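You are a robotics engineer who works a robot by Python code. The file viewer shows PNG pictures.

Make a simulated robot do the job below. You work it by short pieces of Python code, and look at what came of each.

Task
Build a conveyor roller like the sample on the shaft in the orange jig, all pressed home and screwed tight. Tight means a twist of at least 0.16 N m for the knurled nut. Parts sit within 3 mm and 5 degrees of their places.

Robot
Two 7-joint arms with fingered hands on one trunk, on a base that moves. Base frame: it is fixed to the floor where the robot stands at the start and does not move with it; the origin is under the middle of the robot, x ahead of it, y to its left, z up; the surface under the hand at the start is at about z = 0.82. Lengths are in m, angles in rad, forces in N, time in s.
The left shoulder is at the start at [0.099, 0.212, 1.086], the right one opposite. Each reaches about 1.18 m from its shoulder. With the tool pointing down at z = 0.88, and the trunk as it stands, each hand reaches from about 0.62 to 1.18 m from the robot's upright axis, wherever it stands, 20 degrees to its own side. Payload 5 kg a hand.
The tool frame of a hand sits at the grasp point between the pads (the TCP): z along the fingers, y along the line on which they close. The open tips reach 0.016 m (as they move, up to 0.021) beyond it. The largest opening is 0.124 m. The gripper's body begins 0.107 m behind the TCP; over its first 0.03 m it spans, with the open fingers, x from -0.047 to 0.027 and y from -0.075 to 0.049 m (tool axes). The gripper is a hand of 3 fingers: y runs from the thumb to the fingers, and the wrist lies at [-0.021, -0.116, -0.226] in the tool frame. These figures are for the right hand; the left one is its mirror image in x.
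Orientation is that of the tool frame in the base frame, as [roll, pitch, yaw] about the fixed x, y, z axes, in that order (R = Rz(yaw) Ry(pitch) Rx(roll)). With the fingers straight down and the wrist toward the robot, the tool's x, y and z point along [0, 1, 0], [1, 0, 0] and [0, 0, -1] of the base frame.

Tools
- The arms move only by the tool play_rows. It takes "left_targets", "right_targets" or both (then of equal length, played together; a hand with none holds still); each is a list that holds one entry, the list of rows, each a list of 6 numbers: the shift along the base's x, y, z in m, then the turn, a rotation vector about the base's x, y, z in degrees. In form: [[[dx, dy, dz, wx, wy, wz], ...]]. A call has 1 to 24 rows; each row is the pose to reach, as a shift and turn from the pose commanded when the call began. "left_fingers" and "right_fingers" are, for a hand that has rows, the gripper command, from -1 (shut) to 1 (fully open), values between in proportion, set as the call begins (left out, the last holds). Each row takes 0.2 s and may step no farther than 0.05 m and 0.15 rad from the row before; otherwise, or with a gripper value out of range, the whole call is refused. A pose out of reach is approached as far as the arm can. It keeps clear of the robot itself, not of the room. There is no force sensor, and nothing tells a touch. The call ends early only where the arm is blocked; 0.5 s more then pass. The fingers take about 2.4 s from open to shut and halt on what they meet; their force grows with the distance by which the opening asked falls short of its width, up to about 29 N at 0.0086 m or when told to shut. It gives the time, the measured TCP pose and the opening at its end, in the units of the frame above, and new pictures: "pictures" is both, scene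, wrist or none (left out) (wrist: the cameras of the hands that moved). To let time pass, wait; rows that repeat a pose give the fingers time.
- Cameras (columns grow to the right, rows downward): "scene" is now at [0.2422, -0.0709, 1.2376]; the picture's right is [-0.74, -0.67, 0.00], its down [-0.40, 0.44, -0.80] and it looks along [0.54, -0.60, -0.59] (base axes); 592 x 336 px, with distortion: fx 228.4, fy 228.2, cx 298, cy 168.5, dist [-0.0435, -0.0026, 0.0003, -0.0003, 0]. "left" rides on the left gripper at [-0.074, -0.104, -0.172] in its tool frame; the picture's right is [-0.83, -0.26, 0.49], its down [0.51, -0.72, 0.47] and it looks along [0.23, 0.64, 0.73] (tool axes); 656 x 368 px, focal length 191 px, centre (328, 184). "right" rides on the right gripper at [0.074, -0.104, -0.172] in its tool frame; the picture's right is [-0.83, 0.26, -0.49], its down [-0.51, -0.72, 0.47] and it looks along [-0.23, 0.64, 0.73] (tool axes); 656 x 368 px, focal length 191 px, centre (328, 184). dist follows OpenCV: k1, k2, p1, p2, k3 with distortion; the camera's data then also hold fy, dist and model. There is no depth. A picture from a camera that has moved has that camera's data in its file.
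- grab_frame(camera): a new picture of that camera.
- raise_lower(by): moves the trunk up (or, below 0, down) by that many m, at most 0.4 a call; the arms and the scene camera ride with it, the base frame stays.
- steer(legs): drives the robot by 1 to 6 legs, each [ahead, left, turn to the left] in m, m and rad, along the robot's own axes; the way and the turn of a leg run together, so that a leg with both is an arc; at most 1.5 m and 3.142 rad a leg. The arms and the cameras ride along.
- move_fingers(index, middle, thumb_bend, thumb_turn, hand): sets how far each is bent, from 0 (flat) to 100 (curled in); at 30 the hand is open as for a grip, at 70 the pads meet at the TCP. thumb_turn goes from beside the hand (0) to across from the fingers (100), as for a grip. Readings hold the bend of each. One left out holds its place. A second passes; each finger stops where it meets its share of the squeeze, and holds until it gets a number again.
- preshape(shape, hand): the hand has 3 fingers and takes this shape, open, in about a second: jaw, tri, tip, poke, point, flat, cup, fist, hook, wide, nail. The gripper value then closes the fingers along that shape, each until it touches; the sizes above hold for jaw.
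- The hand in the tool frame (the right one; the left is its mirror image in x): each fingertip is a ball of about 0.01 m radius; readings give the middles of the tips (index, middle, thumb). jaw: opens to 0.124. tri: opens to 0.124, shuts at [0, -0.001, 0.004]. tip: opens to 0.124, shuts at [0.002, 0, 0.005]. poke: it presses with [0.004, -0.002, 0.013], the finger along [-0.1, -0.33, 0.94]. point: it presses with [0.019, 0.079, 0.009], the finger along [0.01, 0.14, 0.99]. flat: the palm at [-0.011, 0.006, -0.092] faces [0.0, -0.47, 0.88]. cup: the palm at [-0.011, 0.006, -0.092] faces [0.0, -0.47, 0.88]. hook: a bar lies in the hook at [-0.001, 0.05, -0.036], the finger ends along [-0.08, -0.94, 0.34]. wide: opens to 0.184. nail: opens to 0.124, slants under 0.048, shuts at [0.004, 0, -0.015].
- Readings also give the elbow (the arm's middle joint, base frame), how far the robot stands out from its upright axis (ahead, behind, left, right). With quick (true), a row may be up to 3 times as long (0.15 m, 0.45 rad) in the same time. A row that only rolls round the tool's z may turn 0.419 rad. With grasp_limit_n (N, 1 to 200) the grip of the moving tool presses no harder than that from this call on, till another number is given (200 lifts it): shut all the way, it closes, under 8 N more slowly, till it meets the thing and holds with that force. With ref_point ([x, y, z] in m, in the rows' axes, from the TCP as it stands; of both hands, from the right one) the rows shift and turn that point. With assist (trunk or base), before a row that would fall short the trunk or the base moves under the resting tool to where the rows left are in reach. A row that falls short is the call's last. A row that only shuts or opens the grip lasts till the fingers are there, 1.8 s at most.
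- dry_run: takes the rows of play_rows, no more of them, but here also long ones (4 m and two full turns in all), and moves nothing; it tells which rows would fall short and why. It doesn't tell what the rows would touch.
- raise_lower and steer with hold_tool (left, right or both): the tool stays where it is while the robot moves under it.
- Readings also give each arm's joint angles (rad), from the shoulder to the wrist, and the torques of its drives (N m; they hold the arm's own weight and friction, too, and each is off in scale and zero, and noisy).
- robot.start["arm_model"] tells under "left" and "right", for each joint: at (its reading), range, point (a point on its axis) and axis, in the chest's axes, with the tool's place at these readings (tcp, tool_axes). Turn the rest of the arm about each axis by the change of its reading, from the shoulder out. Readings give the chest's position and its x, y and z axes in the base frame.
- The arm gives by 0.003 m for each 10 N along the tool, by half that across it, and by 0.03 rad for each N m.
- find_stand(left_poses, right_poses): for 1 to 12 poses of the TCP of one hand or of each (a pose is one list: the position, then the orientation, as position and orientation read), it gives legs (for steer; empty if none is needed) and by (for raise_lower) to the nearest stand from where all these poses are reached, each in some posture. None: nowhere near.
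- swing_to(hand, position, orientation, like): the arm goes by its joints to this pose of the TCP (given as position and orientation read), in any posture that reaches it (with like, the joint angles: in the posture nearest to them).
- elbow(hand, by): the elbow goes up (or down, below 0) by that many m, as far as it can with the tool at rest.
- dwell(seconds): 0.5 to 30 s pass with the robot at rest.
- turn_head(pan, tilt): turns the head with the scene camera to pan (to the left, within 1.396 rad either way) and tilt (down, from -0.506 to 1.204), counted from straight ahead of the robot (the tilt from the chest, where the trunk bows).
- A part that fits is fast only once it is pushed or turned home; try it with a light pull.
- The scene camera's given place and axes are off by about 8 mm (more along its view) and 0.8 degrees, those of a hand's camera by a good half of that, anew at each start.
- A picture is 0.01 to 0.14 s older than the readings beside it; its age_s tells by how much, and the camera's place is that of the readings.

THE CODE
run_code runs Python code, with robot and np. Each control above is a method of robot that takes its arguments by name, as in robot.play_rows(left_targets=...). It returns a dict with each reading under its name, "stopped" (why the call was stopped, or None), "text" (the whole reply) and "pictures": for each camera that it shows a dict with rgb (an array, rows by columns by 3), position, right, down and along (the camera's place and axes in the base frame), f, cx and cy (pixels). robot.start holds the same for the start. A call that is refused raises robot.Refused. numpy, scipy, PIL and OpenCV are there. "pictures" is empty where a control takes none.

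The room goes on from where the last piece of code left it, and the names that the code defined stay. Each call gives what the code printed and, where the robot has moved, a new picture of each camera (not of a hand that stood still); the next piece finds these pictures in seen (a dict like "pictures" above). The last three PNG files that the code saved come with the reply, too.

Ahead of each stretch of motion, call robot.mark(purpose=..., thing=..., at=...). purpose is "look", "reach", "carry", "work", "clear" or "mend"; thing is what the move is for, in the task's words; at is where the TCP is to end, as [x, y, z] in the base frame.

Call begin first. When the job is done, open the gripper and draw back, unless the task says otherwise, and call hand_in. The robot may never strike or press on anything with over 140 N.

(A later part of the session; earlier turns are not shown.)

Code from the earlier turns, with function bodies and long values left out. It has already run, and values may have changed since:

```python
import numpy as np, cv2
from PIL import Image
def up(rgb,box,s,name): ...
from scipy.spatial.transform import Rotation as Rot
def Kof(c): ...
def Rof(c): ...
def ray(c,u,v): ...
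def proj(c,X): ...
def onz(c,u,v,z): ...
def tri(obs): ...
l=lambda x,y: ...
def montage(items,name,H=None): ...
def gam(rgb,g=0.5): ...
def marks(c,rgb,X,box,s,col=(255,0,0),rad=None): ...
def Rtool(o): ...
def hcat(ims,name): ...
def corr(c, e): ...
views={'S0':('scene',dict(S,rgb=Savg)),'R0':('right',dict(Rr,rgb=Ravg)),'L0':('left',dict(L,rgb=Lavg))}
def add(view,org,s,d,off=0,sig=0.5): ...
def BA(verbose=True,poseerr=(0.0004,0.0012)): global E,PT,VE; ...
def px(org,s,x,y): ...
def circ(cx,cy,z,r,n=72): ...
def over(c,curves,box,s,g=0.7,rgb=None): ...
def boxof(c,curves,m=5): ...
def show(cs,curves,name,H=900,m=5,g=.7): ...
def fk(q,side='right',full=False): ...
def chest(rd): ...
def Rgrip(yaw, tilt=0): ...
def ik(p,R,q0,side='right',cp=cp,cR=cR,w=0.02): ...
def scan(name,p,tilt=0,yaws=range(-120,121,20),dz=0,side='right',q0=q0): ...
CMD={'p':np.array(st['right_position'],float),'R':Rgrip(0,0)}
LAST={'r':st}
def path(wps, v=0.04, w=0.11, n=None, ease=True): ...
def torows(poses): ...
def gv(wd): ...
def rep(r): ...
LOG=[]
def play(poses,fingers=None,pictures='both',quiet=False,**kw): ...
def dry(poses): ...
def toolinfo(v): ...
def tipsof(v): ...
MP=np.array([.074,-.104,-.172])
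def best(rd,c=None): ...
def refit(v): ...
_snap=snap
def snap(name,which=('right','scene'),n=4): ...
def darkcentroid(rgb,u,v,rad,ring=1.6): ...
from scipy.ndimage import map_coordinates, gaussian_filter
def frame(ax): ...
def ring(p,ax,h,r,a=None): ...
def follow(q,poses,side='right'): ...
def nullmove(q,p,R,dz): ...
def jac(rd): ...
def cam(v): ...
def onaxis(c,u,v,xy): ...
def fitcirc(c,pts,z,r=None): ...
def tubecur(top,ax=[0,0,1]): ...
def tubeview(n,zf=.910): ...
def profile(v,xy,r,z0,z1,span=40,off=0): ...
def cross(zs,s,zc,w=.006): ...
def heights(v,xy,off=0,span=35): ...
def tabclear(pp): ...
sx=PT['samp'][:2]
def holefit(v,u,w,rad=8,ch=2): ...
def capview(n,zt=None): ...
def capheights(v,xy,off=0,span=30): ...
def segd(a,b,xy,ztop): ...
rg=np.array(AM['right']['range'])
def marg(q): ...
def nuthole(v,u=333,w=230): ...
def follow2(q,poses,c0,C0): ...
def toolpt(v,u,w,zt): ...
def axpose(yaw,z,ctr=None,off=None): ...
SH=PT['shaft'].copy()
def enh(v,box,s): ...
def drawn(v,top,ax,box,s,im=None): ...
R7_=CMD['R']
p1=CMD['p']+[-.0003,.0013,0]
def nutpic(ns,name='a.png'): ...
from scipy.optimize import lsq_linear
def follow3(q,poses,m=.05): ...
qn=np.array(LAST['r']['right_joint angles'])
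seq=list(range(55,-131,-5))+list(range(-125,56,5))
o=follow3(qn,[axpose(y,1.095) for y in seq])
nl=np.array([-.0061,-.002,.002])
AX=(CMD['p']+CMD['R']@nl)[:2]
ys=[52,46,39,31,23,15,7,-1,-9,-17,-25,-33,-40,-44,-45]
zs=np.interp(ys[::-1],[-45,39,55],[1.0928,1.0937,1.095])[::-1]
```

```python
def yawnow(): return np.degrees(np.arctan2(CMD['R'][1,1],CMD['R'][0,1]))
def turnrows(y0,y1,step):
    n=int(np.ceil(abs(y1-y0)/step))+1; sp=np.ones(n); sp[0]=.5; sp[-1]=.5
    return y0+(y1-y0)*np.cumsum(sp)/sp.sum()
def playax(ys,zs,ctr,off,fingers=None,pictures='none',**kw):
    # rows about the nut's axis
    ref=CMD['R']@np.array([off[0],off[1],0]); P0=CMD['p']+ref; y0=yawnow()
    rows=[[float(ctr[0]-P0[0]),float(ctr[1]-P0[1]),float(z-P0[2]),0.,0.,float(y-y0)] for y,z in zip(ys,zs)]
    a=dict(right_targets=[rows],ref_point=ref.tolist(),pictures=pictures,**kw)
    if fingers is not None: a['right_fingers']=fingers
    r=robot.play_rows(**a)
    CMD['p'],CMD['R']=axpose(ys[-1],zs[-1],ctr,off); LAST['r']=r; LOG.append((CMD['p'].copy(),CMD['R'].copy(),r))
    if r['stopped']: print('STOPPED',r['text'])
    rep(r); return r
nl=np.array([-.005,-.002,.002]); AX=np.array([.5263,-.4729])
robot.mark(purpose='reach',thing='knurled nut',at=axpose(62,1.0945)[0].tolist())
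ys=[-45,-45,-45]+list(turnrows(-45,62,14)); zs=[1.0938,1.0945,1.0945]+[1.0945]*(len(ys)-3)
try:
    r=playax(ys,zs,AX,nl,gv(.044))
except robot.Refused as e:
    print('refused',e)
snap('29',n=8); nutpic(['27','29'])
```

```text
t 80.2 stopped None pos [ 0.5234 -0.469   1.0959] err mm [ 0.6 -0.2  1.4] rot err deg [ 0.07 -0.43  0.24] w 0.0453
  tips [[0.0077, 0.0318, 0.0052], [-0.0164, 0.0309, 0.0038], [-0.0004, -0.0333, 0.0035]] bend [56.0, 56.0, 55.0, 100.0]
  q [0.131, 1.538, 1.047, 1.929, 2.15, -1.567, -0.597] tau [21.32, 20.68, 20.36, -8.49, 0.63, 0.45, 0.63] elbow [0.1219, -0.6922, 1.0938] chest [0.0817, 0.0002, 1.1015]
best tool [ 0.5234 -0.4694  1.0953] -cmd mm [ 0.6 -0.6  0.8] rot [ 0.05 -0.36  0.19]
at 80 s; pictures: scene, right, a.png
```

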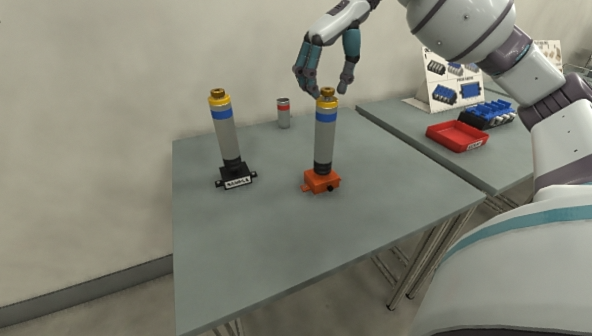

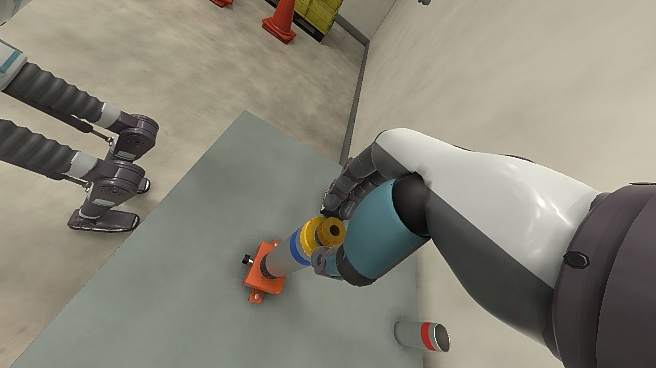

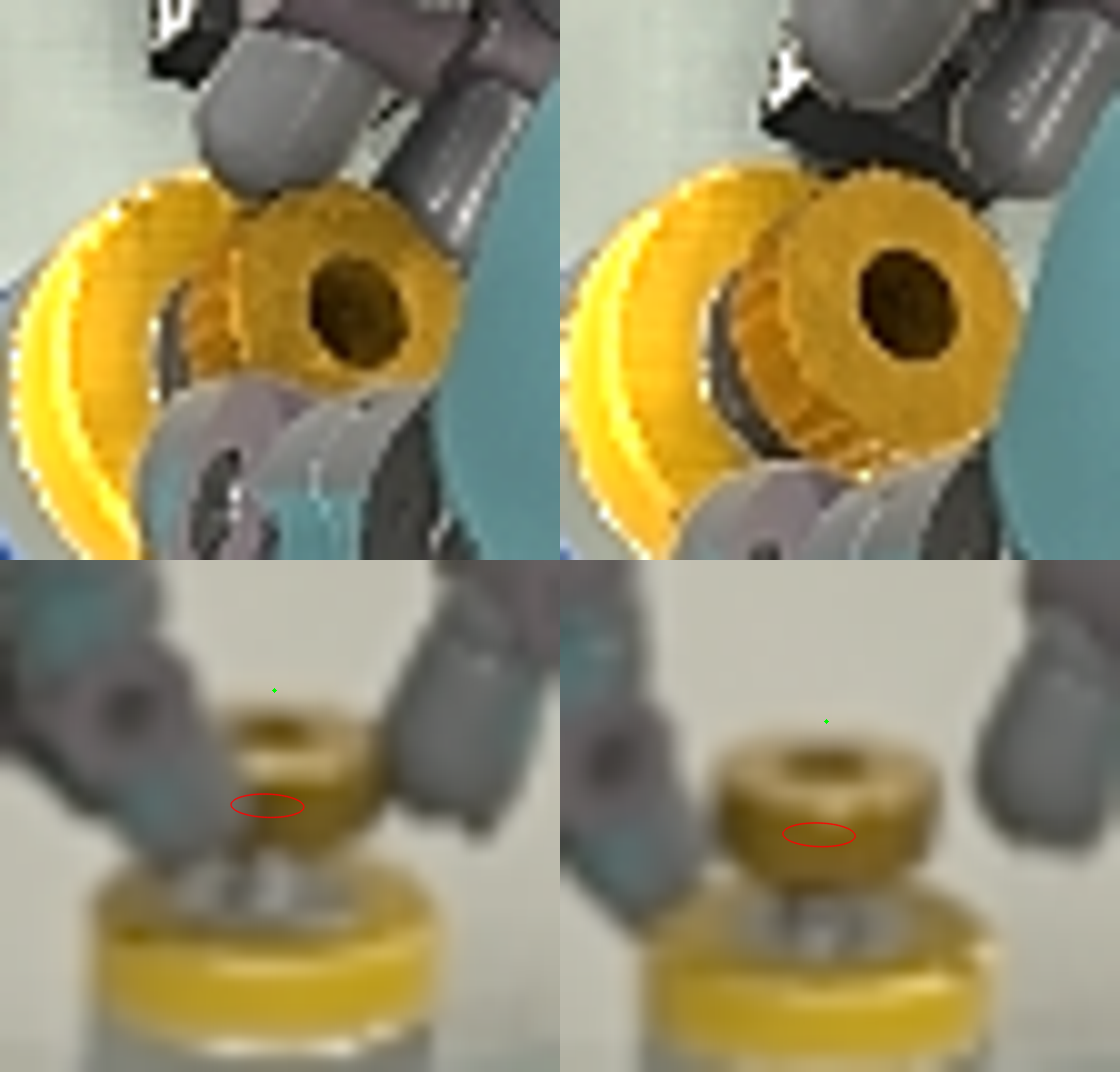

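```python
def nutz(n):
    v='S'+n; c=cam(v); g=views[v][1]['rgb']
    zs,col=profile(v,SH[:2],0.0,1.078,1.106,0)
    # dark hole along the axis
    a=[]
    for dx in (-.003,-.0015,0,.0015,.003):
        X=np.stack([np.full_like(zs,SH[0]+dx*.82),np.full_like(zs,SH[1]+dx*.57),zs],1); p=proj(c,X)
        a.append(map_coordinates(g.astype(float).mean(2),[p[:,1],p[:,0]],order=3))
    a=np.mean(a,0); i=[k for k in range(2,len(zs)-2) if a[k]<a[k-1] and a[k]<=a[k+1]]
    return np.round([zs[k] for k in i],4),capheights(v,SH[:2],span=25)
for n in ('26','27','29'): print(n,nutz(n))
qn=np.array(LAST['r']['right_joint angles']); rd0=LAST['r']
for dz in (0,.08,.14,.2,.27):
    LAST['r']=dict(rd0); 
    q=qn
    for d_ in np.linspace(0,dz,6):
        LAST['r']['chest position']=list(np.array(rd0['chest position'])+[0,0,d_]); q=follow3(q,[axpose(62,1.092)])[0][0]
    up_=list(range(65,121,5)); o=follow3(q,[axpose(y,1.092) for y in up_]); ymax=62
    for y,(q_,pp,e) in zip(up_,o):
        cpos=axpose(y,1.092)[0]+Rgrip(y,0)@MP; a,b=pp[5],pp[4]; u=(b-a)/np.linalg.norm(b-a); s=(cpos-a)@u
        if np.linalg.norm(cpos-a-s*u)<.08: break
        ymax=y
    seq=list(range(60,-131,-5)); o=follow3(q,[axpose(y,1.092) for y in seq])
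    st_=[np.abs(o[i+1][0]-o[i][0]).max() for i in range(len(o)-1)]
    print(dz,'ymax',ymax,'q',np.round(q,2))
    print('   ',[(y,round(float(marg(q_)),2),int(np.argmin(np.minimum(q_-rg[:,0],rg[:,1]-q_)))+1,round(float(pp[3][2]),2),round(float(e),3)) for y,(q_,pp,e) in list(zip(seq,o))[::4]],round(max(st_),2))
LAST['r']=rd0
```

```text
26 (array([1.0865, 1.0918, 1.1015]), array([1.0458, 1.0602]))
27 (array([1.0803, 1.0853, 1.0943]), array([1.0459, 1.0601]))
29 (array([1.083 , 1.094 , 1.1045]), array([1.046 , 1.0601]))
0 ymax 62 q [ 0.13  1.54  1.04  1.93  2.15 -1.56 -0.59]
    [(60, 0.45, 6, 1.09, 0.0), (40, 0.47, 4, 1.07, 0.0), (20, 0.38, 4, 1.06, 0.0), (0, 0.3, 4, 1.07, 0.0), (-20, 0.25, 4, 1.09, 0.0), (-40, 0.13, 6, 1.13, 0.0), (-60, 0.05, 6, 1.19, 0.0), (-80, 0.05, 6, 1.28, 0.0), (-100, 0.05, 6, 1.34, 0.0), (-120, 0.05, 6, 1.38, 0.0)] 0.25
0.08 ymax 65 q [ 0.07  1.45  0.98  2.    2.06 -1.48 -0.65]
    [(60, 0.5, 4, 1.13, 0.0), (40, 0.4, 4, 1.11, 0.0), (20, 0.3, 4, 1.1, 0.0), (0, 0.22, 4, 1.11, 0.0), (-20, 0.16, 4, 1.13, 0.0), (-40, 0.14, 4, 1.17, 0.0), (-60, 0.05, 6, 1.21, 0.0), (-80, 0.05, 6, 1.3, 0.0), (-100, 0.05, 6, 1.36, 0.0), (-120, 0.05, 6, 1.4, 0.0)] 0.28
0.14 ymax 65 q [ 0.02  1.39  0.92  2.04  2.   -1.42 -0.7 ]
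    [(60, 0.46, 4, 1.17, 0.0), (40, 0.36, 4, 1.14, 0.0), (20, 0.26, 4, 1.14, 0.0), (0, 0.18, 4, 1.14, 0.0), (-20, 0.12, 4, 1.17, 0.0), (-40, 0.1, 4, 1.21, 0.0), (-60, 0.12, 4, 1.25, 0.0), (-80, 0.06, 6, 1.32, 0.0), (-100, 0.05, 6, 1.38, 0.0), (-120, 0.05, 6, 1.41, 0.0)] 0.19
0.2 ymax 65 q [-0.03  1.35  0.85  2.06  1.94 -1.34 -0.75]
    [(60, 0.45, 4, 1.21, 0.0), (40, 0.35, 4, 1.19, 0.0), (20, 0.25, 4, 1.18, 0.0), (0, 0.16, 4, 1.19, 0.0), (-20, 0.1, 4, 1.21, 0.0), (-40, 0.08, 4, 1.25, 0.0), (-60, 0.1, 4, 1.3, 0.0), (-80, 0.08, 6, 1.34, 0.0), (-100, 0.05, 6, 1.39, 0.0), (-120, 0.05, 6, 1.42, 0.0)] 0.31
0.27 ymax 70 q [-0.08  1.33  0.75  2.05  1.88 -1.23 -0.83]
    [(60, 0.45, 4, 1.27, 0.0), (40, 0.35, 4, 1.25, 0.0), (20, 0.25, 4, 1.24, 0.0), (0, 0.16, 4, 1.24, 0.0), (-20, 0.1, 4, 1.26, 0.0), (-40, 0.08, 4, 1.3, 0.0), (-60, 0.11, 4, 1.36, 0.0), (-80, 0.17, 4, 1.42, 0.0), (-100, 0.16, 6, 1.44, 0.0), (-120, 0.07, 7, 1.45, 0.0)] 0.17
at 80 s; pictures: none, as the robot has not moved
```

```python
YA,YB=62,-58
def stroke(z0,z1,grip=10,step=12,yb=None):
    yb=YB if yb is None else yb
    robot.mark(purpose='work',thing='knurled nut',at=axpose(yb,z1)[0].tolist())
    y0=yawnow(); ys=[y0]+list(turnrows(y0,yb,step)); zc=CMD['p'][2]
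    zs=[zc]+list(np.interp(np.abs(np.array(ys[1:])-y0),[0,abs(yb-y0)],[z0,z1]))
    return playax(ys,zs,AX,nl,-1,grasp_limit_n=grip)
def back(z,ya=None):
    ya=YA if ya is None else ya
    robot.mark(purpose='reach',thing='knurled nut',at=axpose(ya,z)[0].tolist())
    y0=yawnow(); ys=[y0,y0,y0]+list(turnrows(y0,ya,16)); zs=[z]*len(ys)
    return playax(ys,zs,AX,nl,gv(.042))
r=stroke(1.0937,1.0925); r=back(1.0928)
snap('30',n=4); print(nutz('30'))
r=stroke(1.0922,1.0912); r=back(1.0918)
snap('31',n=4); print(nutz('31')); nutpic(['29','30','31'])
```

```text
t 84.0 stopped None pos [ 0.5323 -0.4719  1.094 ] err mm [0.7 0.  1.5] rot err deg [ 0.01 -0.19 -0.09] w 0.021
  tips [[0.0092, 0.0177, 0.005], [-0.0145, 0.0194, 0.0051], [0.0009, -0.0248, 0.0038]] bend [65.0, 64.0, 62.0, 100.0]
  q [0.157, 1.71, 1.018, 2.265, 1.346, -2.009, 1.621] tau [22.27, 16.9, 19.14, -12.16, -1.64, -1.4, 0.39] elbow [0.1615, -0.6815, 1.1643] chest [0.0823, 0.0017, 1.0998]
t 87.9 stopped None pos [ 0.5239 -0.4697  1.0928] err mm [ 1.1 -0.9  0. ] rot err deg [-0.16 -0.11  0.18] w 0.042
  tips [[0.0087, 0.0301, 0.0044], [-0.0146, 0.0308, 0.0054], [-0.0001, -0.0324, 0.0035]] bend [57.0, 56.0, 57.0, 100.0]
  q [0.279, 1.538, 0.906, 1.929, 2.145, -1.574, -0.59] tau [21.1, 22.26, 20.39, -8.38, 0.92, 0.54, 0.69] elbow [0.1235, -0.6919, 1.0925] chest [0.0825, 0.0007, 1.0994]
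best tool [ 0.5236 -0.4688  1.0934] -cmd mm [ 0.8 -0.   0.6] rot [-0.15 -0.15  0.17]
(array([1.083, 1.093]), array([1.0459, 1.0603]))
t 91.4 stopped None pos [ 0.5322 -0.4724  1.0927] err mm [ 0.6 -0.5  1.5] rot err deg [ 0.16  0.03 -0.14] w 0.0235
  tips [[0.0093, 0.0167, 0.0036], [-0.015, 0.0192, 0.0046], [-0.0006, -0.0241, 0.0028]] bend [67.0, 64.0, 61.0, 100.0]
  q [0.204, 1.717, 0.967, 2.265, 1.351, -2.0, 1.627] tau [23.33, 16.8, 18.81, -12.64, -2.37, -1.97, 0.2] elbow [0.161, -0.683, 1.1672] chest [0.0852, 0.0017, 1.0977]
t 95.3 stopped None pos [ 0.5229 -0.4676  1.0931] err mm [0.1 1.2 1.3] rot err deg [ 0.29 -0.02  0.18] w 0.0438
  tips [[0.0096, 0.0316, 0.0054], [-0.0158, 0.0317, 0.0046], [-0.0004, -0.0329, 0.003]] bend [57.0, 57.0, 56.0, 100.0]
  q [0.286, 1.532, 0.899, 1.93, 2.15, -1.573, -0.593] tau [21.33, 23.18, 19.95, -9.39, 0.93, 0.39, 0.69] elbow [0.1257, -0.6933, 1.0876] chest [0.0828, -0.001, 1.0993]
best tool [ 0.5228 -0.4686  1.0928] -cmd mm [0.  0.2 1. ] rot [ 0.27 -0.11  0.27]
(array([1.083 , 1.0928]), array([1.0459, 1.0602]))
at 95 s; pictures: scene, a.png
```

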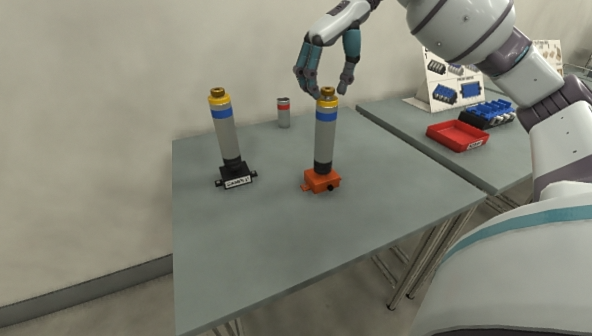

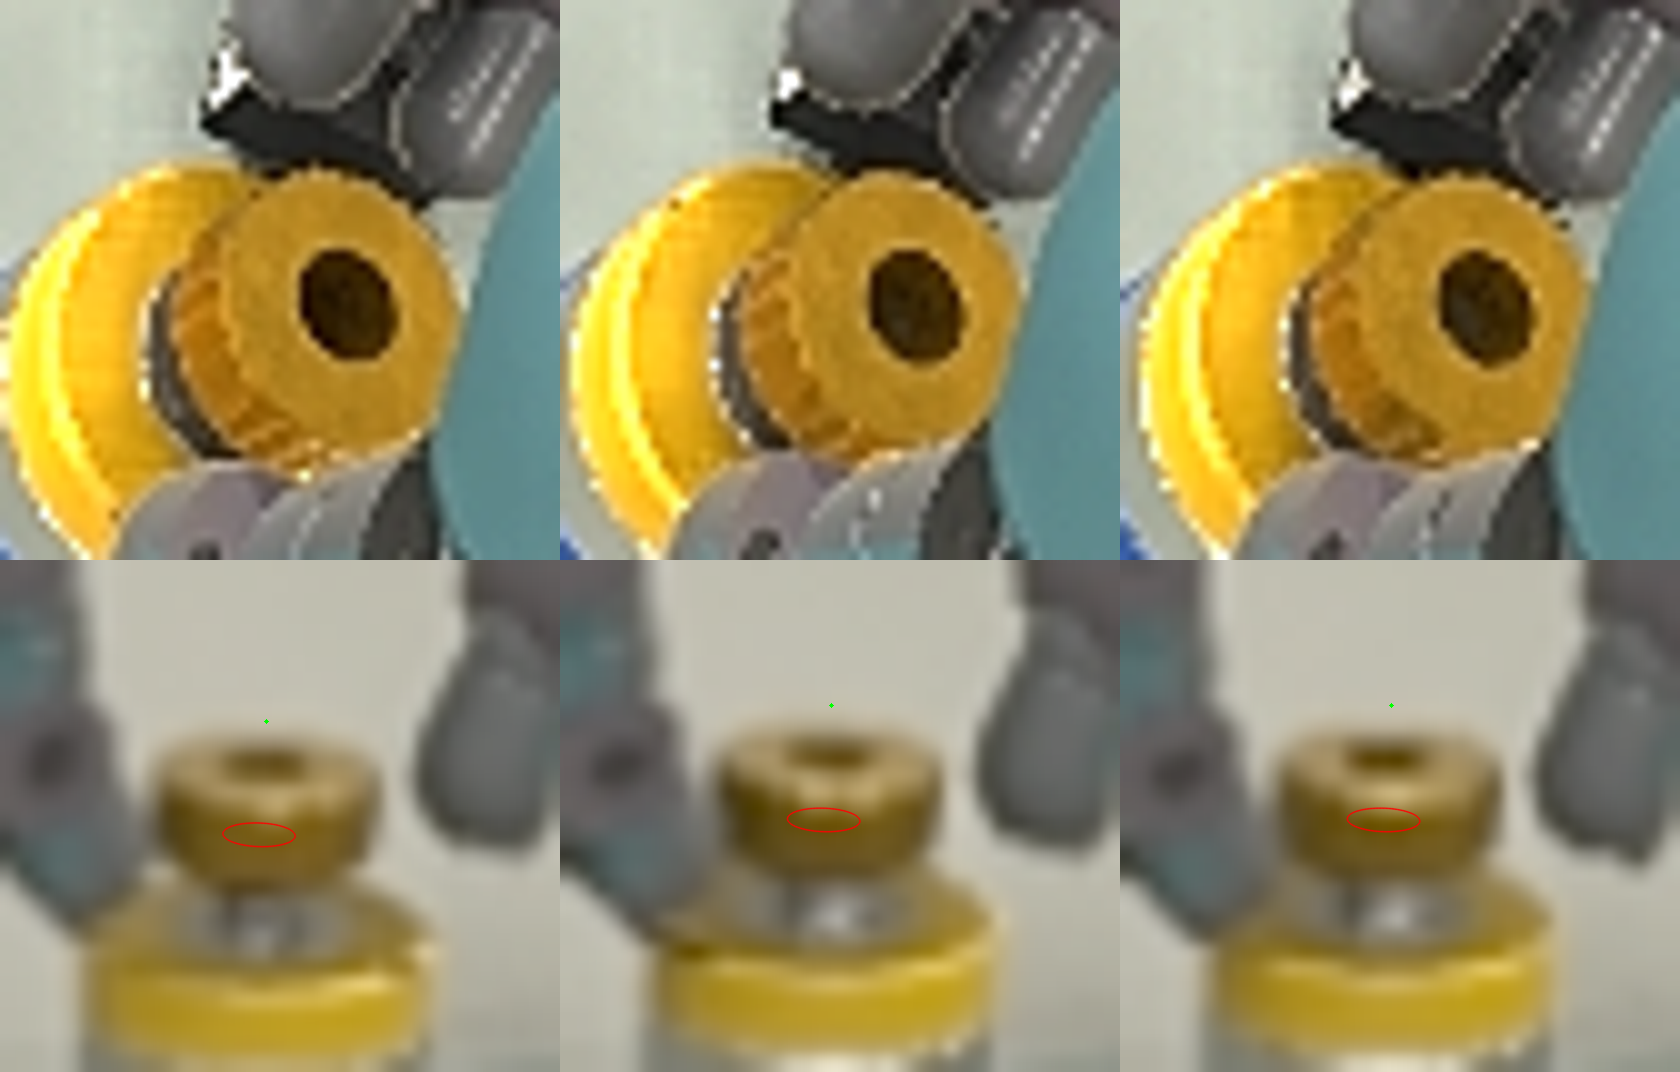

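```python
YB=-54
_rep=rep
HIST=[]
def rep(r):
    p,R=best(r); e=np.degrees(Rot.from_matrix(R@CMD['R'].T).as_rotvec())
    print('t',r['time'],r['stopped'],'err',np.round((p-CMD['p'])*1000,1),'yaw err %.2f'%e[2],'w',r['right_gripper_width'],'tips x',[t[0] for t in r['right_fingertips']],'tau567',r['right_joint torques'][4:],'q6',r['right_joint angles'][5],'elb z',r['right_elbow'][2])
zt=1.0928
for k in range(6):
    z0=max(zt-.001,1.0896); z1=max(zt-.0016,1.0893)
    r=stroke(z0,z1); zt-=.00056
    if r['stopped']: break
    r=back(max(zt-.001,1.0896))
    if r['stopped']: break
    n=str(32+k); _snap(n,n=2); refit('R'+n); print(n,'expected %.4f'%zt,nutz(n)[0])
nutpic(['33','35','37'])
```

```text
t 98.7 None err [-0.2 -0.4  1.1] yaw err -0.35 w 0.0217 tips x [0.0093, -0.016, 0.0003] tau567 [-2.58, -1.05, 0.56] q6 -1.972 elb z 1.1601
t 102.7 None err [0.6 0.  1. ] yaw err -0.14 w 0.0421 tips x [0.0089, -0.0161, 0.0006] tau567 [0.65, 0.47, 0.64] q6 -1.571 elb z 1.0925
32 expected 1.0922 [1.0818 1.0923 1.1038]
t 106.2 None err [ 0.7 -0.2  1.7] yaw err -0.18 w 0.0213 tips x [0.0094, -0.0151, 0.0007] tau567 [-1.61, -1.11, 0.41] q6 -1.977 elb z 1.1586
t 110.1 None err [ 0.2 -0.5  0.4] yaw err -0.03 w 0.0419 tips x [0.0088, -0.0146, 0.0007] tau567 [0.78, 0.44, 0.57] q6 -1.573 elb z 1.0868
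33 expected 1.0917 [1.0813 1.0918 1.104 ]
t 113.6 None err [ 0.4 -0.2  0.1] yaw err -0.17 w 0.0228 tips x [0.0087, -0.0152, -0.0003] tau567 [-3.15, -0.83, 0.55] q6 -1.974 elb z 1.1554
t 117.5 None err [ 0.3 -0.7 -0.5] yaw err -0.06 w 0.0441 tips x [0.008, -0.0161, 0.0002] tau567 [0.8, 0.53, 0.71] q6 -1.573 elb z 1.0872
34 expected 1.0911 [1.0818 1.0913 1.1048]
t 121.2 None err [ 0.1 -0.8 -0.1] yaw err -0.28 w 0.0227 tips x [0.0084, -0.0161, -0.0002] tau567 [-2.77, -0.29, 0.81] q6 -1.97 elb z 1.1601
t 125.1 None err [1.  0.  1.4] yaw err 0.04 w 0.0439 tips x [0.0093, -0.0157, 0.0] tau567 [0.8, 0.47, 0.67] q6 -1.571 elb z 1.0873
35 expected 1.0906 [1.0798 1.091  1.105 ]
t 128.8 None err [0.6 0.3 0.5] yaw err -0.17 w 0.0229 tips x [0.0086, -0.016, -0.0002] tau567 [-2.38, -1.14, 0.57] q6 -1.972 elb z 1.1597
t 132.6 None err [ 0.6 -0.3  1.5] yaw err 0.12 w 0.0418 tips x [0.0082, -0.0152, 0.0003] tau567 [0.83, 0.39, 0.71] q6 -1.571 elb z 1.0837
36 expected 1.0900 [1.0798 1.09  ]
t 136.0 None err [-0.5  1.6  0.7] yaw err 0.02 w 0.0201 tips x [0.0082, -0.0162, -0.0003] tau567 [-1.7, -0.3, 0.59] q6 -1.976 elb z 1.1541
t 139.8 None err [ 0.1  1.  -0.2] yaw err 0.08 w 0.0421 tips x [0.0075, -0.0162, 0.0003] tau567 [0.8, 0.42, 0.69] q6 -1.567 elb z 1.0866
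37 expected 1.0894 [1.0793 1.0895 1.104 ]
at 140 s; pictures: scene, right, a.png
```

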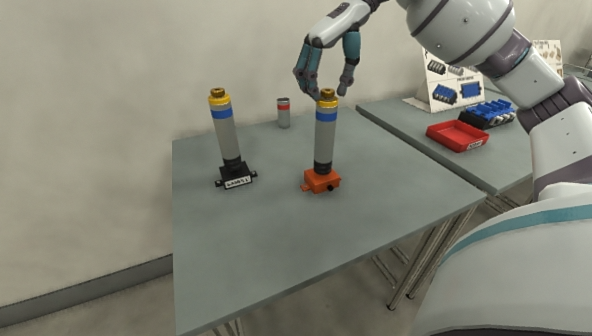

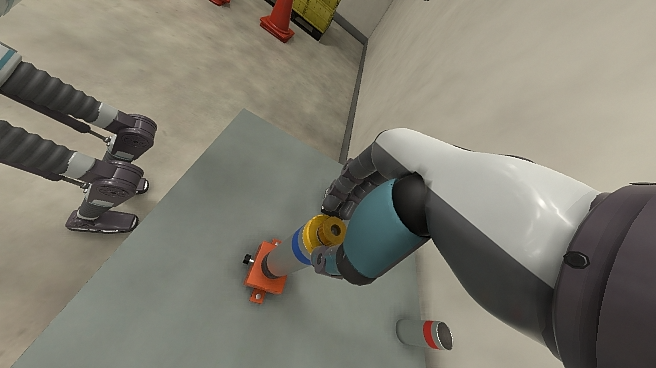

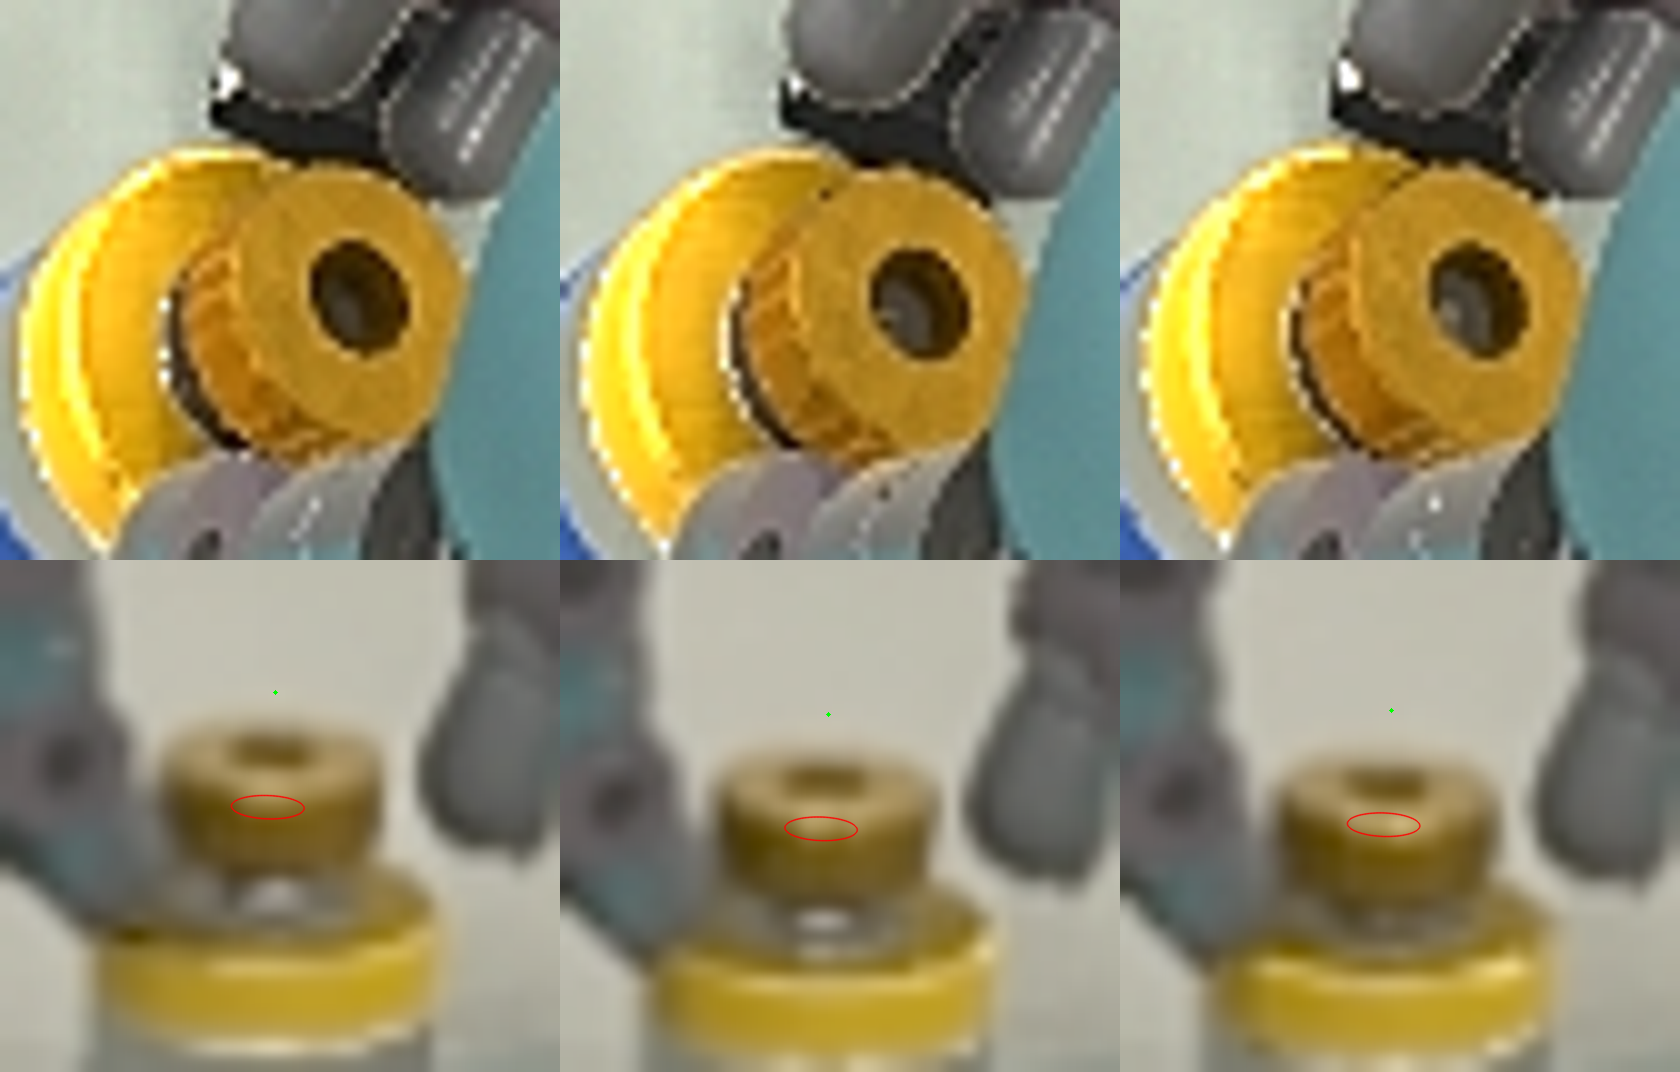

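```python
def nutz2(n,xy):
    v='S'+n; c=cam(v); g=views[v][1]['rgb']; zs=np.arange(1.082,1.096,.00025); a=[]
    for dx in (-.003,-.0015,0,.0015,.003):
        X=np.stack([np.full_like(zs,xy[0]+dx*.7),np.full_like(zs,xy[1]+dx*.7),zs],1); p=proj(c,X)
        a.append(map_coordinates(g.astype(float).mean(2),[p[:,1],p[:,0]],order=3))
    a=np.mean(a,0); i=[k for k in range(2,len(zs)-2) if a[k]<a[k-1] and a[k]<=a[k+1]]
    return np.round([zs[k] for k in i],4),capheights(v,xy,span=25)
for n in ('35','36','37'): print('sample',nutz2(n,sx),'mine',nutz2(n,SH[:2]))
zt=1.0895
for k in range(3):
    r=stroke(1.0896,1.0893,grip=12); zt-=.00056
    if r['stopped']: break
    r=back(1.0896)
    if r['stopped']: break
    n=str(38+k); _snap(n,n=2); refit('R'+n); print(n,'expected %.4f'%zt,nutz(n)[0])
nutpic(['38','39','40'])
```

```text
sample (array([1.088]), array([1.0466, 1.0611])) mine (array([1.091]), array([1.0458, 1.0601]))
sample (array([1.088]), array([1.0466, 1.0609])) mine (array([1.09]), array([1.0458, 1.0599]))
sample (array([1.0878]), array([1.0466, 1.0612])) mine (array([1.0895]), array([1.0459, 1.0601]))
t 143.3 None err [0.3 1.6 0.1] yaw err -0.21 w 0.0216 tips x [0.0086, -0.016, -0.0004] tau567 [-2.96, -0.86, 0.58] q6 -1.979 elb z 1.1536
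t 147.2 None err [0.1 0.8 1. ] yaw err 0.20 w 0.0426 tips x [0.0082, -0.015, 0.0014] tau567 [0.69, 0.32, 0.7] q6 -1.573 elb z 1.0908
38 expected 1.0889 [1.0788 1.089  1.1013]
t 150.8 None err [0.3 0.7 0.3] yaw err -0.08 w 0.0234 tips x [0.008, -0.0154, 0.0004] tau567 [-2.14, -0.68, 0.7] q6 -1.974 elb z 1.1544
t 154.6 None err [ 0.7  0.3 -0.4] yaw err 0.10 w 0.0431 tips x [0.0097, -0.016, 0.0008] tau567 [0.96, 0.46, 0.73] q6 -1.571 elb z 1.0867
39 expected 1.0884 [1.0885 1.1023]
t 158.3 None err [-0.   0.  -0.7] yaw err -0.16 w 0.0231 tips x [0.0076, -0.0161, -0.0004] tau567 [-1.5, -1.19, 0.43] q6 -1.977 elb z 1.1549
t 162.1 None err [ 1.3 -0.4  0.1] yaw err 0.15 w 0.0433 tips x [0.009, -0.0157, 0.0009] tau567 [0.84, 0.25, 0.7] q6 -1.566 elb z 1.0894
40 expected 1.0878 [1.0883 1.1048]
at 162 s; pictures: scene, a.png
```

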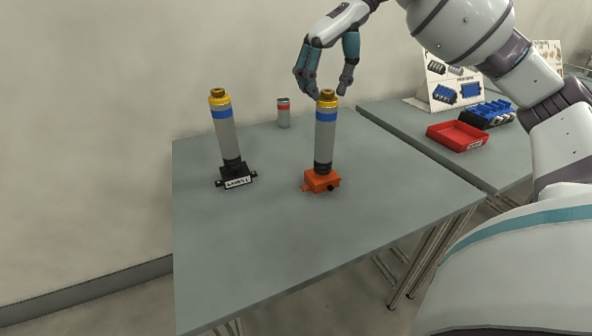

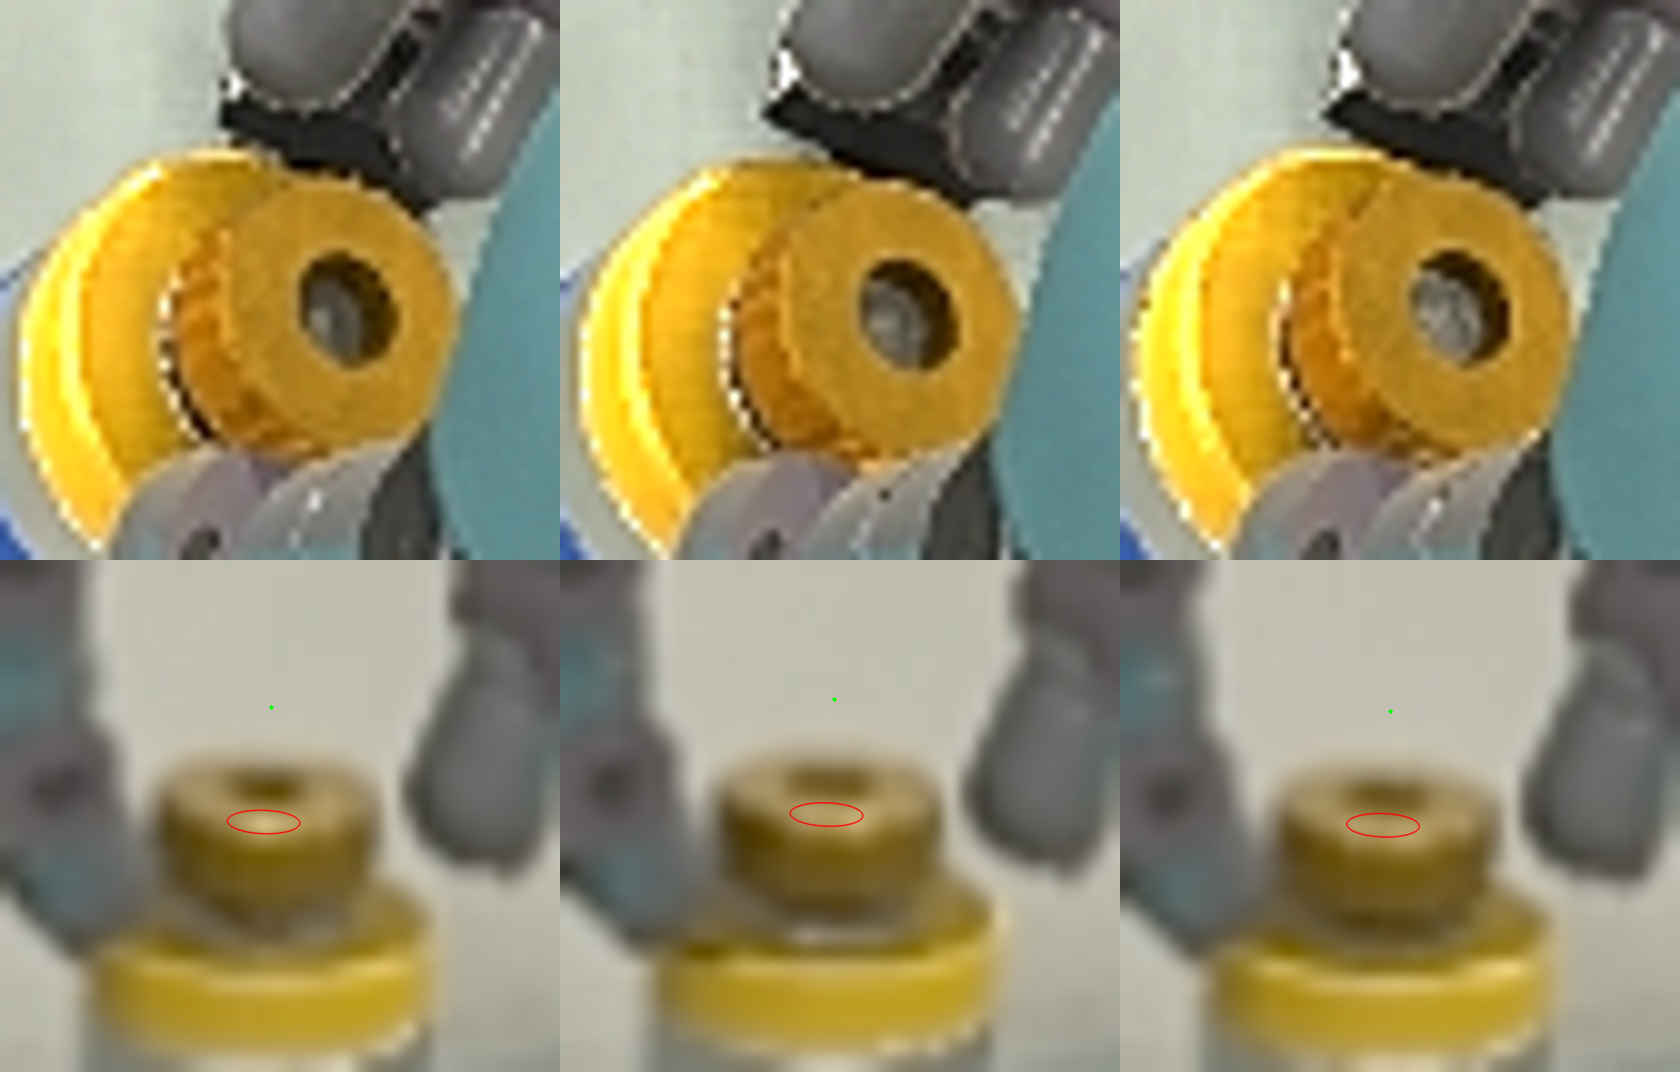

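```python
D=np.array([(-2.58,-1.05,.56),(-1.61,-1.11,.41),(-3.15,-.83,.55),(-2.77,-.29,.81),(-2.38,-1.14,.57),(-1.7,-.3,.59),(-2.96,-.86,.58),(-2.14,-.68,.7),(-1.5,-1.19,.43)])
co=np.linalg.lstsq(np.c_[np.ones(len(D)),D[:,:2]],D[:,2],rcond=None)[0]; print(co,np.std(D[:,2]-np.c_[np.ones(len(D)),D[:,:2]]@co))
J=jac(LOG[-2][2]); print('wrist rows of J^T (Fx Fy Fz Mx My Mz)'); print(J.T[4:])
def twist(r):
    t=r['right_joint torques'][4:]; return t[2]-co@[1,t[0],t[1]]
r=stroke(1.0898,1.0895,grip=18,step=10); print('extra tau7 %.2f'%twist(r),r['right_fingertips'],r['right_bend'])
snap('41',n=3); hcat([enh('R41',(290,180,370,275),9)],'a.png')
```

```text
[ 0.6141 -0.0733  0.2485] 0.06257581300067082
wrist rows of J^T (Fx Fy Fz Mx My Mz)
[[-0.1357  0.1664 -0.1107  0.612   0.7189  0.3297]
 [ 0.1972  0.1534  0.0201  0.4521 -0.66    0.6   ]
 [ 0.045   0.0114  0.013   0.3543 -0.4844 -0.7999]]
t 166.2 None err [ 0.9 -0.9  0.1] yaw err 0.00 w 0.022 tips x [0.0079, -0.0164, -0.0013] tau567 [-1.7, -0.71, 0.42] q6 -1.979 elb z 1.1549
extra tau7 -0.14 [[0.0079, 0.0158, 0.0031], [-0.0164, 0.0182, 0.0054], [-0.0013, -0.0253, 0.0034]] [66.0, 65.0, 60.0, 100.0]
best tool [ 0.5323 -0.4722  1.0894] -cmd mm [ 0.8 -0.7 -0.1] rot [ 0.04  0.08 -0.01]
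at 166 s; pictures: scene, right, a.png
```

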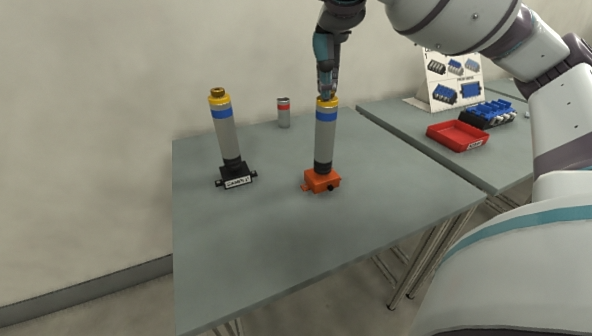

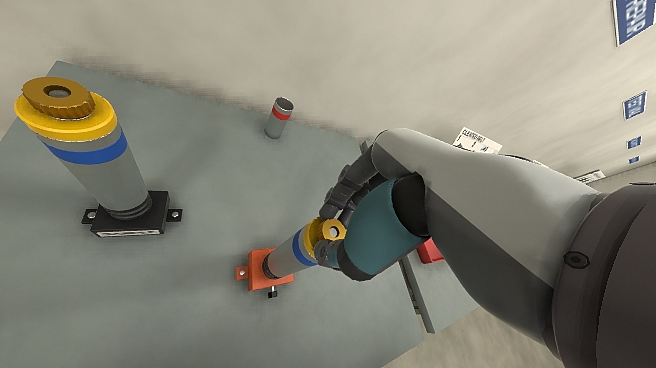

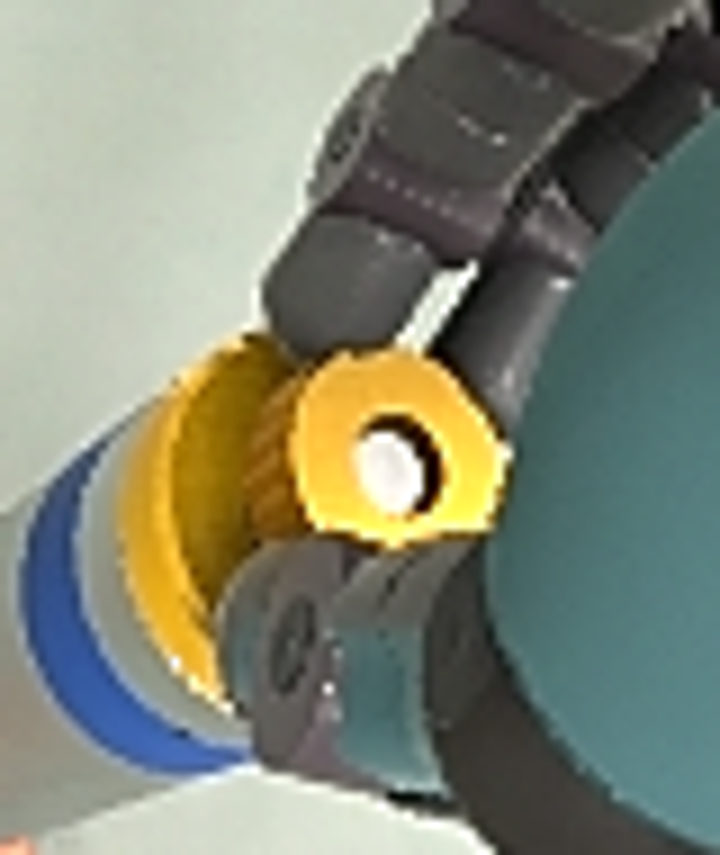

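```python
r=back(1.0896); snap('42',n=3); print(nutz('42')[0])
r=stroke(1.0896,1.0893,grip=18,step=10); print('extra tau7 %.2f'%twist(r),r['right_fingertips'],r['right_bend'])
snap('43',n=3); hcat([enh('R41',(290,180,370,275),8),enh('R43',(290,180,370,275),8)],'a.png'); nutpic(['40','42'],'b.png')
```

```text
t 170.0 None err [ 0.7 -1.2  0. ] yaw err -0.02 w 0.0431 tips x [0.009, -0.0153, -0.0005] tau567 [0.82, 0.39, 0.69] q6 -1.567 elb z 1.0876
best tool [ 0.5233 -0.4698  1.0897] -cmd mm [ 0.5 -1.1  0.1] rot [ 0.16 -0.12 -0.05]
[1.088  1.098  1.1055]
t 174.1 None err [ 6.8  5.1 -1.2] yaw err 0.19 w 0.0167 tips x [0.0095, -0.0158, 0.0048] tau567 [-2.03, -5.26, -0.28] q6 -1.962 elb z 1.16
extra tau7 0.26 [[0.0095, 0.0054, 0.0021], [-0.0158, 0.0206, 0.0056], [0.0048, -0.0165, 0.002]] [72.0, 62.0, 64.0, 100.0]
best tool [ 0.5385 -0.4669  1.0882] -cmd mm [ 6.9  4.7 -1.1] rot [-0.26 -0.42  0.2 ]
at 174 s; pictures: scene, right, a.png, b.png
```

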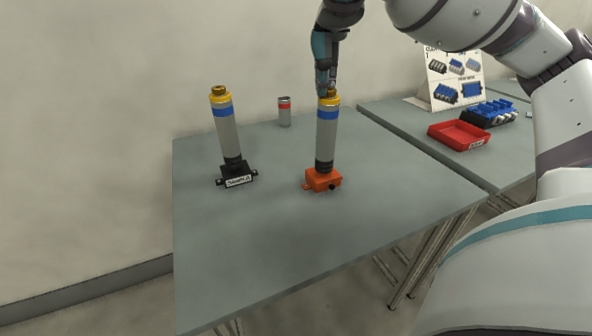

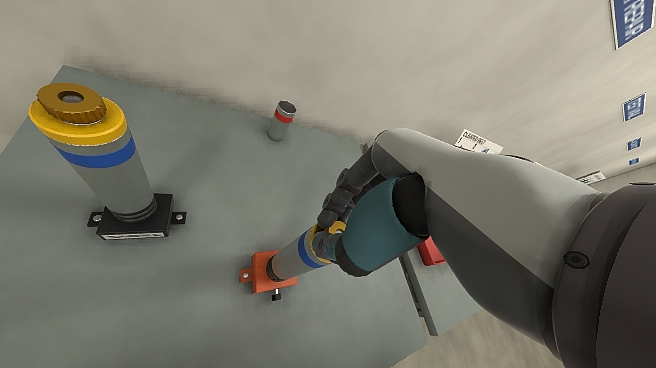

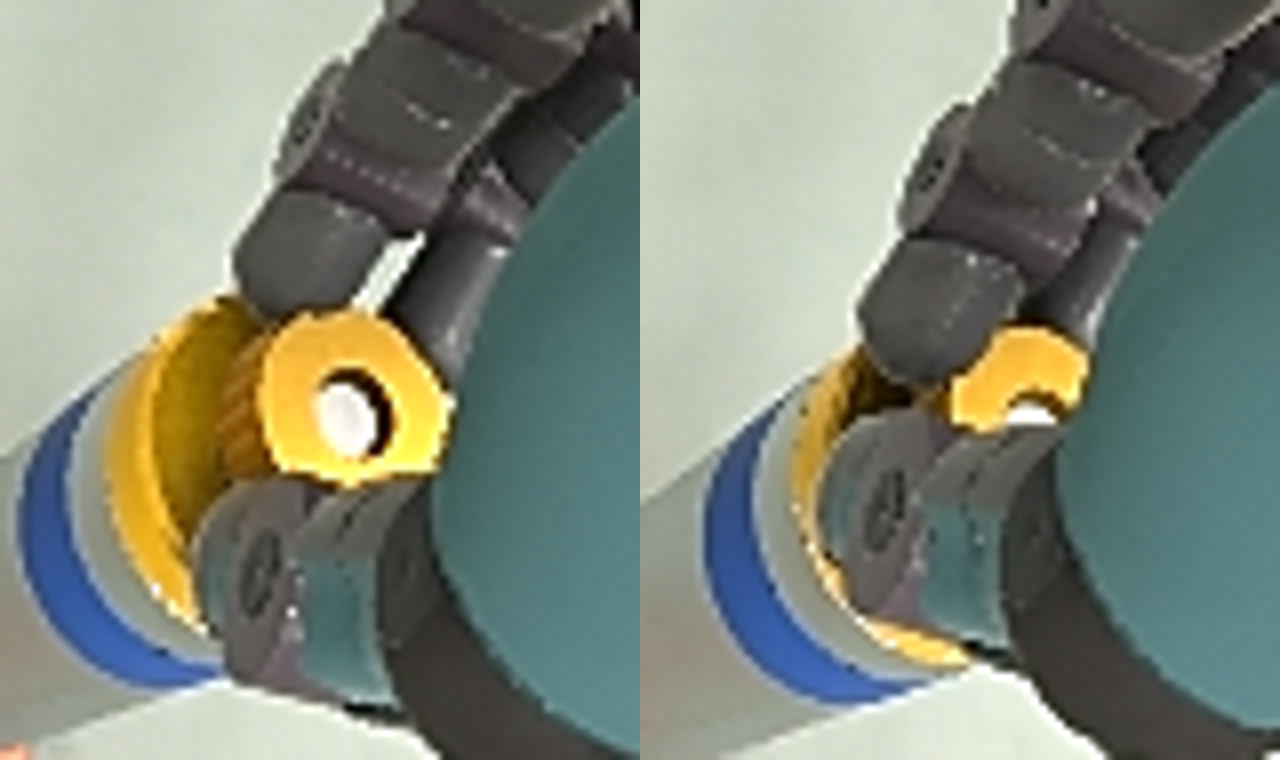

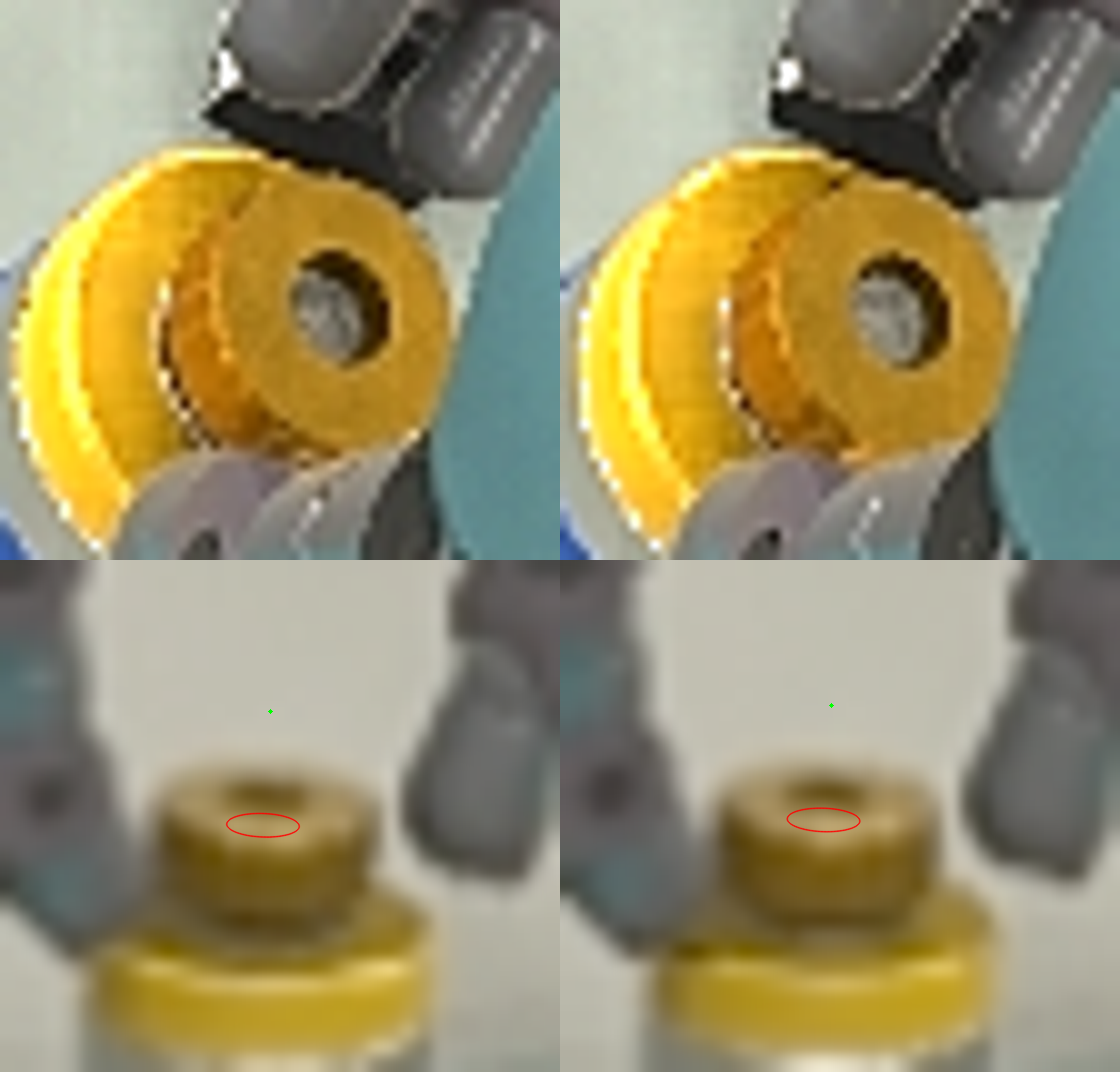

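```python
nl=np.array([-.003,-.002,.002])
robot.mark(purpose='reach',thing='knurled nut',at=axpose(25,1.0893)[0].tolist())
y0=yawnow(); r=play([(CMD['p'],CMD['R'])],gv(.046),pictures='none')
ys=list(turnrows(y0,25,14)); r=playax(ys,[1.0893]*len(ys),AX,nl)
snap('44',n=6); print(nutz('44'),nutz2('44',sx)); nutpic(['42','44'])
base=np.array(r['right_joint torques']); print(base)
```

```text
t 175.8 None err [ 1.  -0.4  0.7] yaw err 0.05 w 0.047 tips x [0.0081, -0.0156, 0.0007] tau567 [-1.6, -0.32, 0.66] q6 -1.974 elb z 1.1552
t 177.6 None err [0.5 0.6 0.3] yaw err 0.15 w 0.047 tips x [0.0081, -0.0156, 0.0007] tau567 [-0.3, 0.67, 0.65] q6 -1.539 elb z 1.0529
best tool [ 0.5275 -0.469   1.0893] -cmd mm [0.6 0.3 0. ] rot [-0.07  0.08  0.12]
(array([1.0878, 1.0975, 1.1015, 1.1043]), array([1.046 , 1.0602])) (array([1.088]), array([1.0466, 1.061 ]))
[18.32 21.39 18.49 -8.08 -0.3   0.67  0.65]
at 178 s; pictures: scene, right, a.png
```

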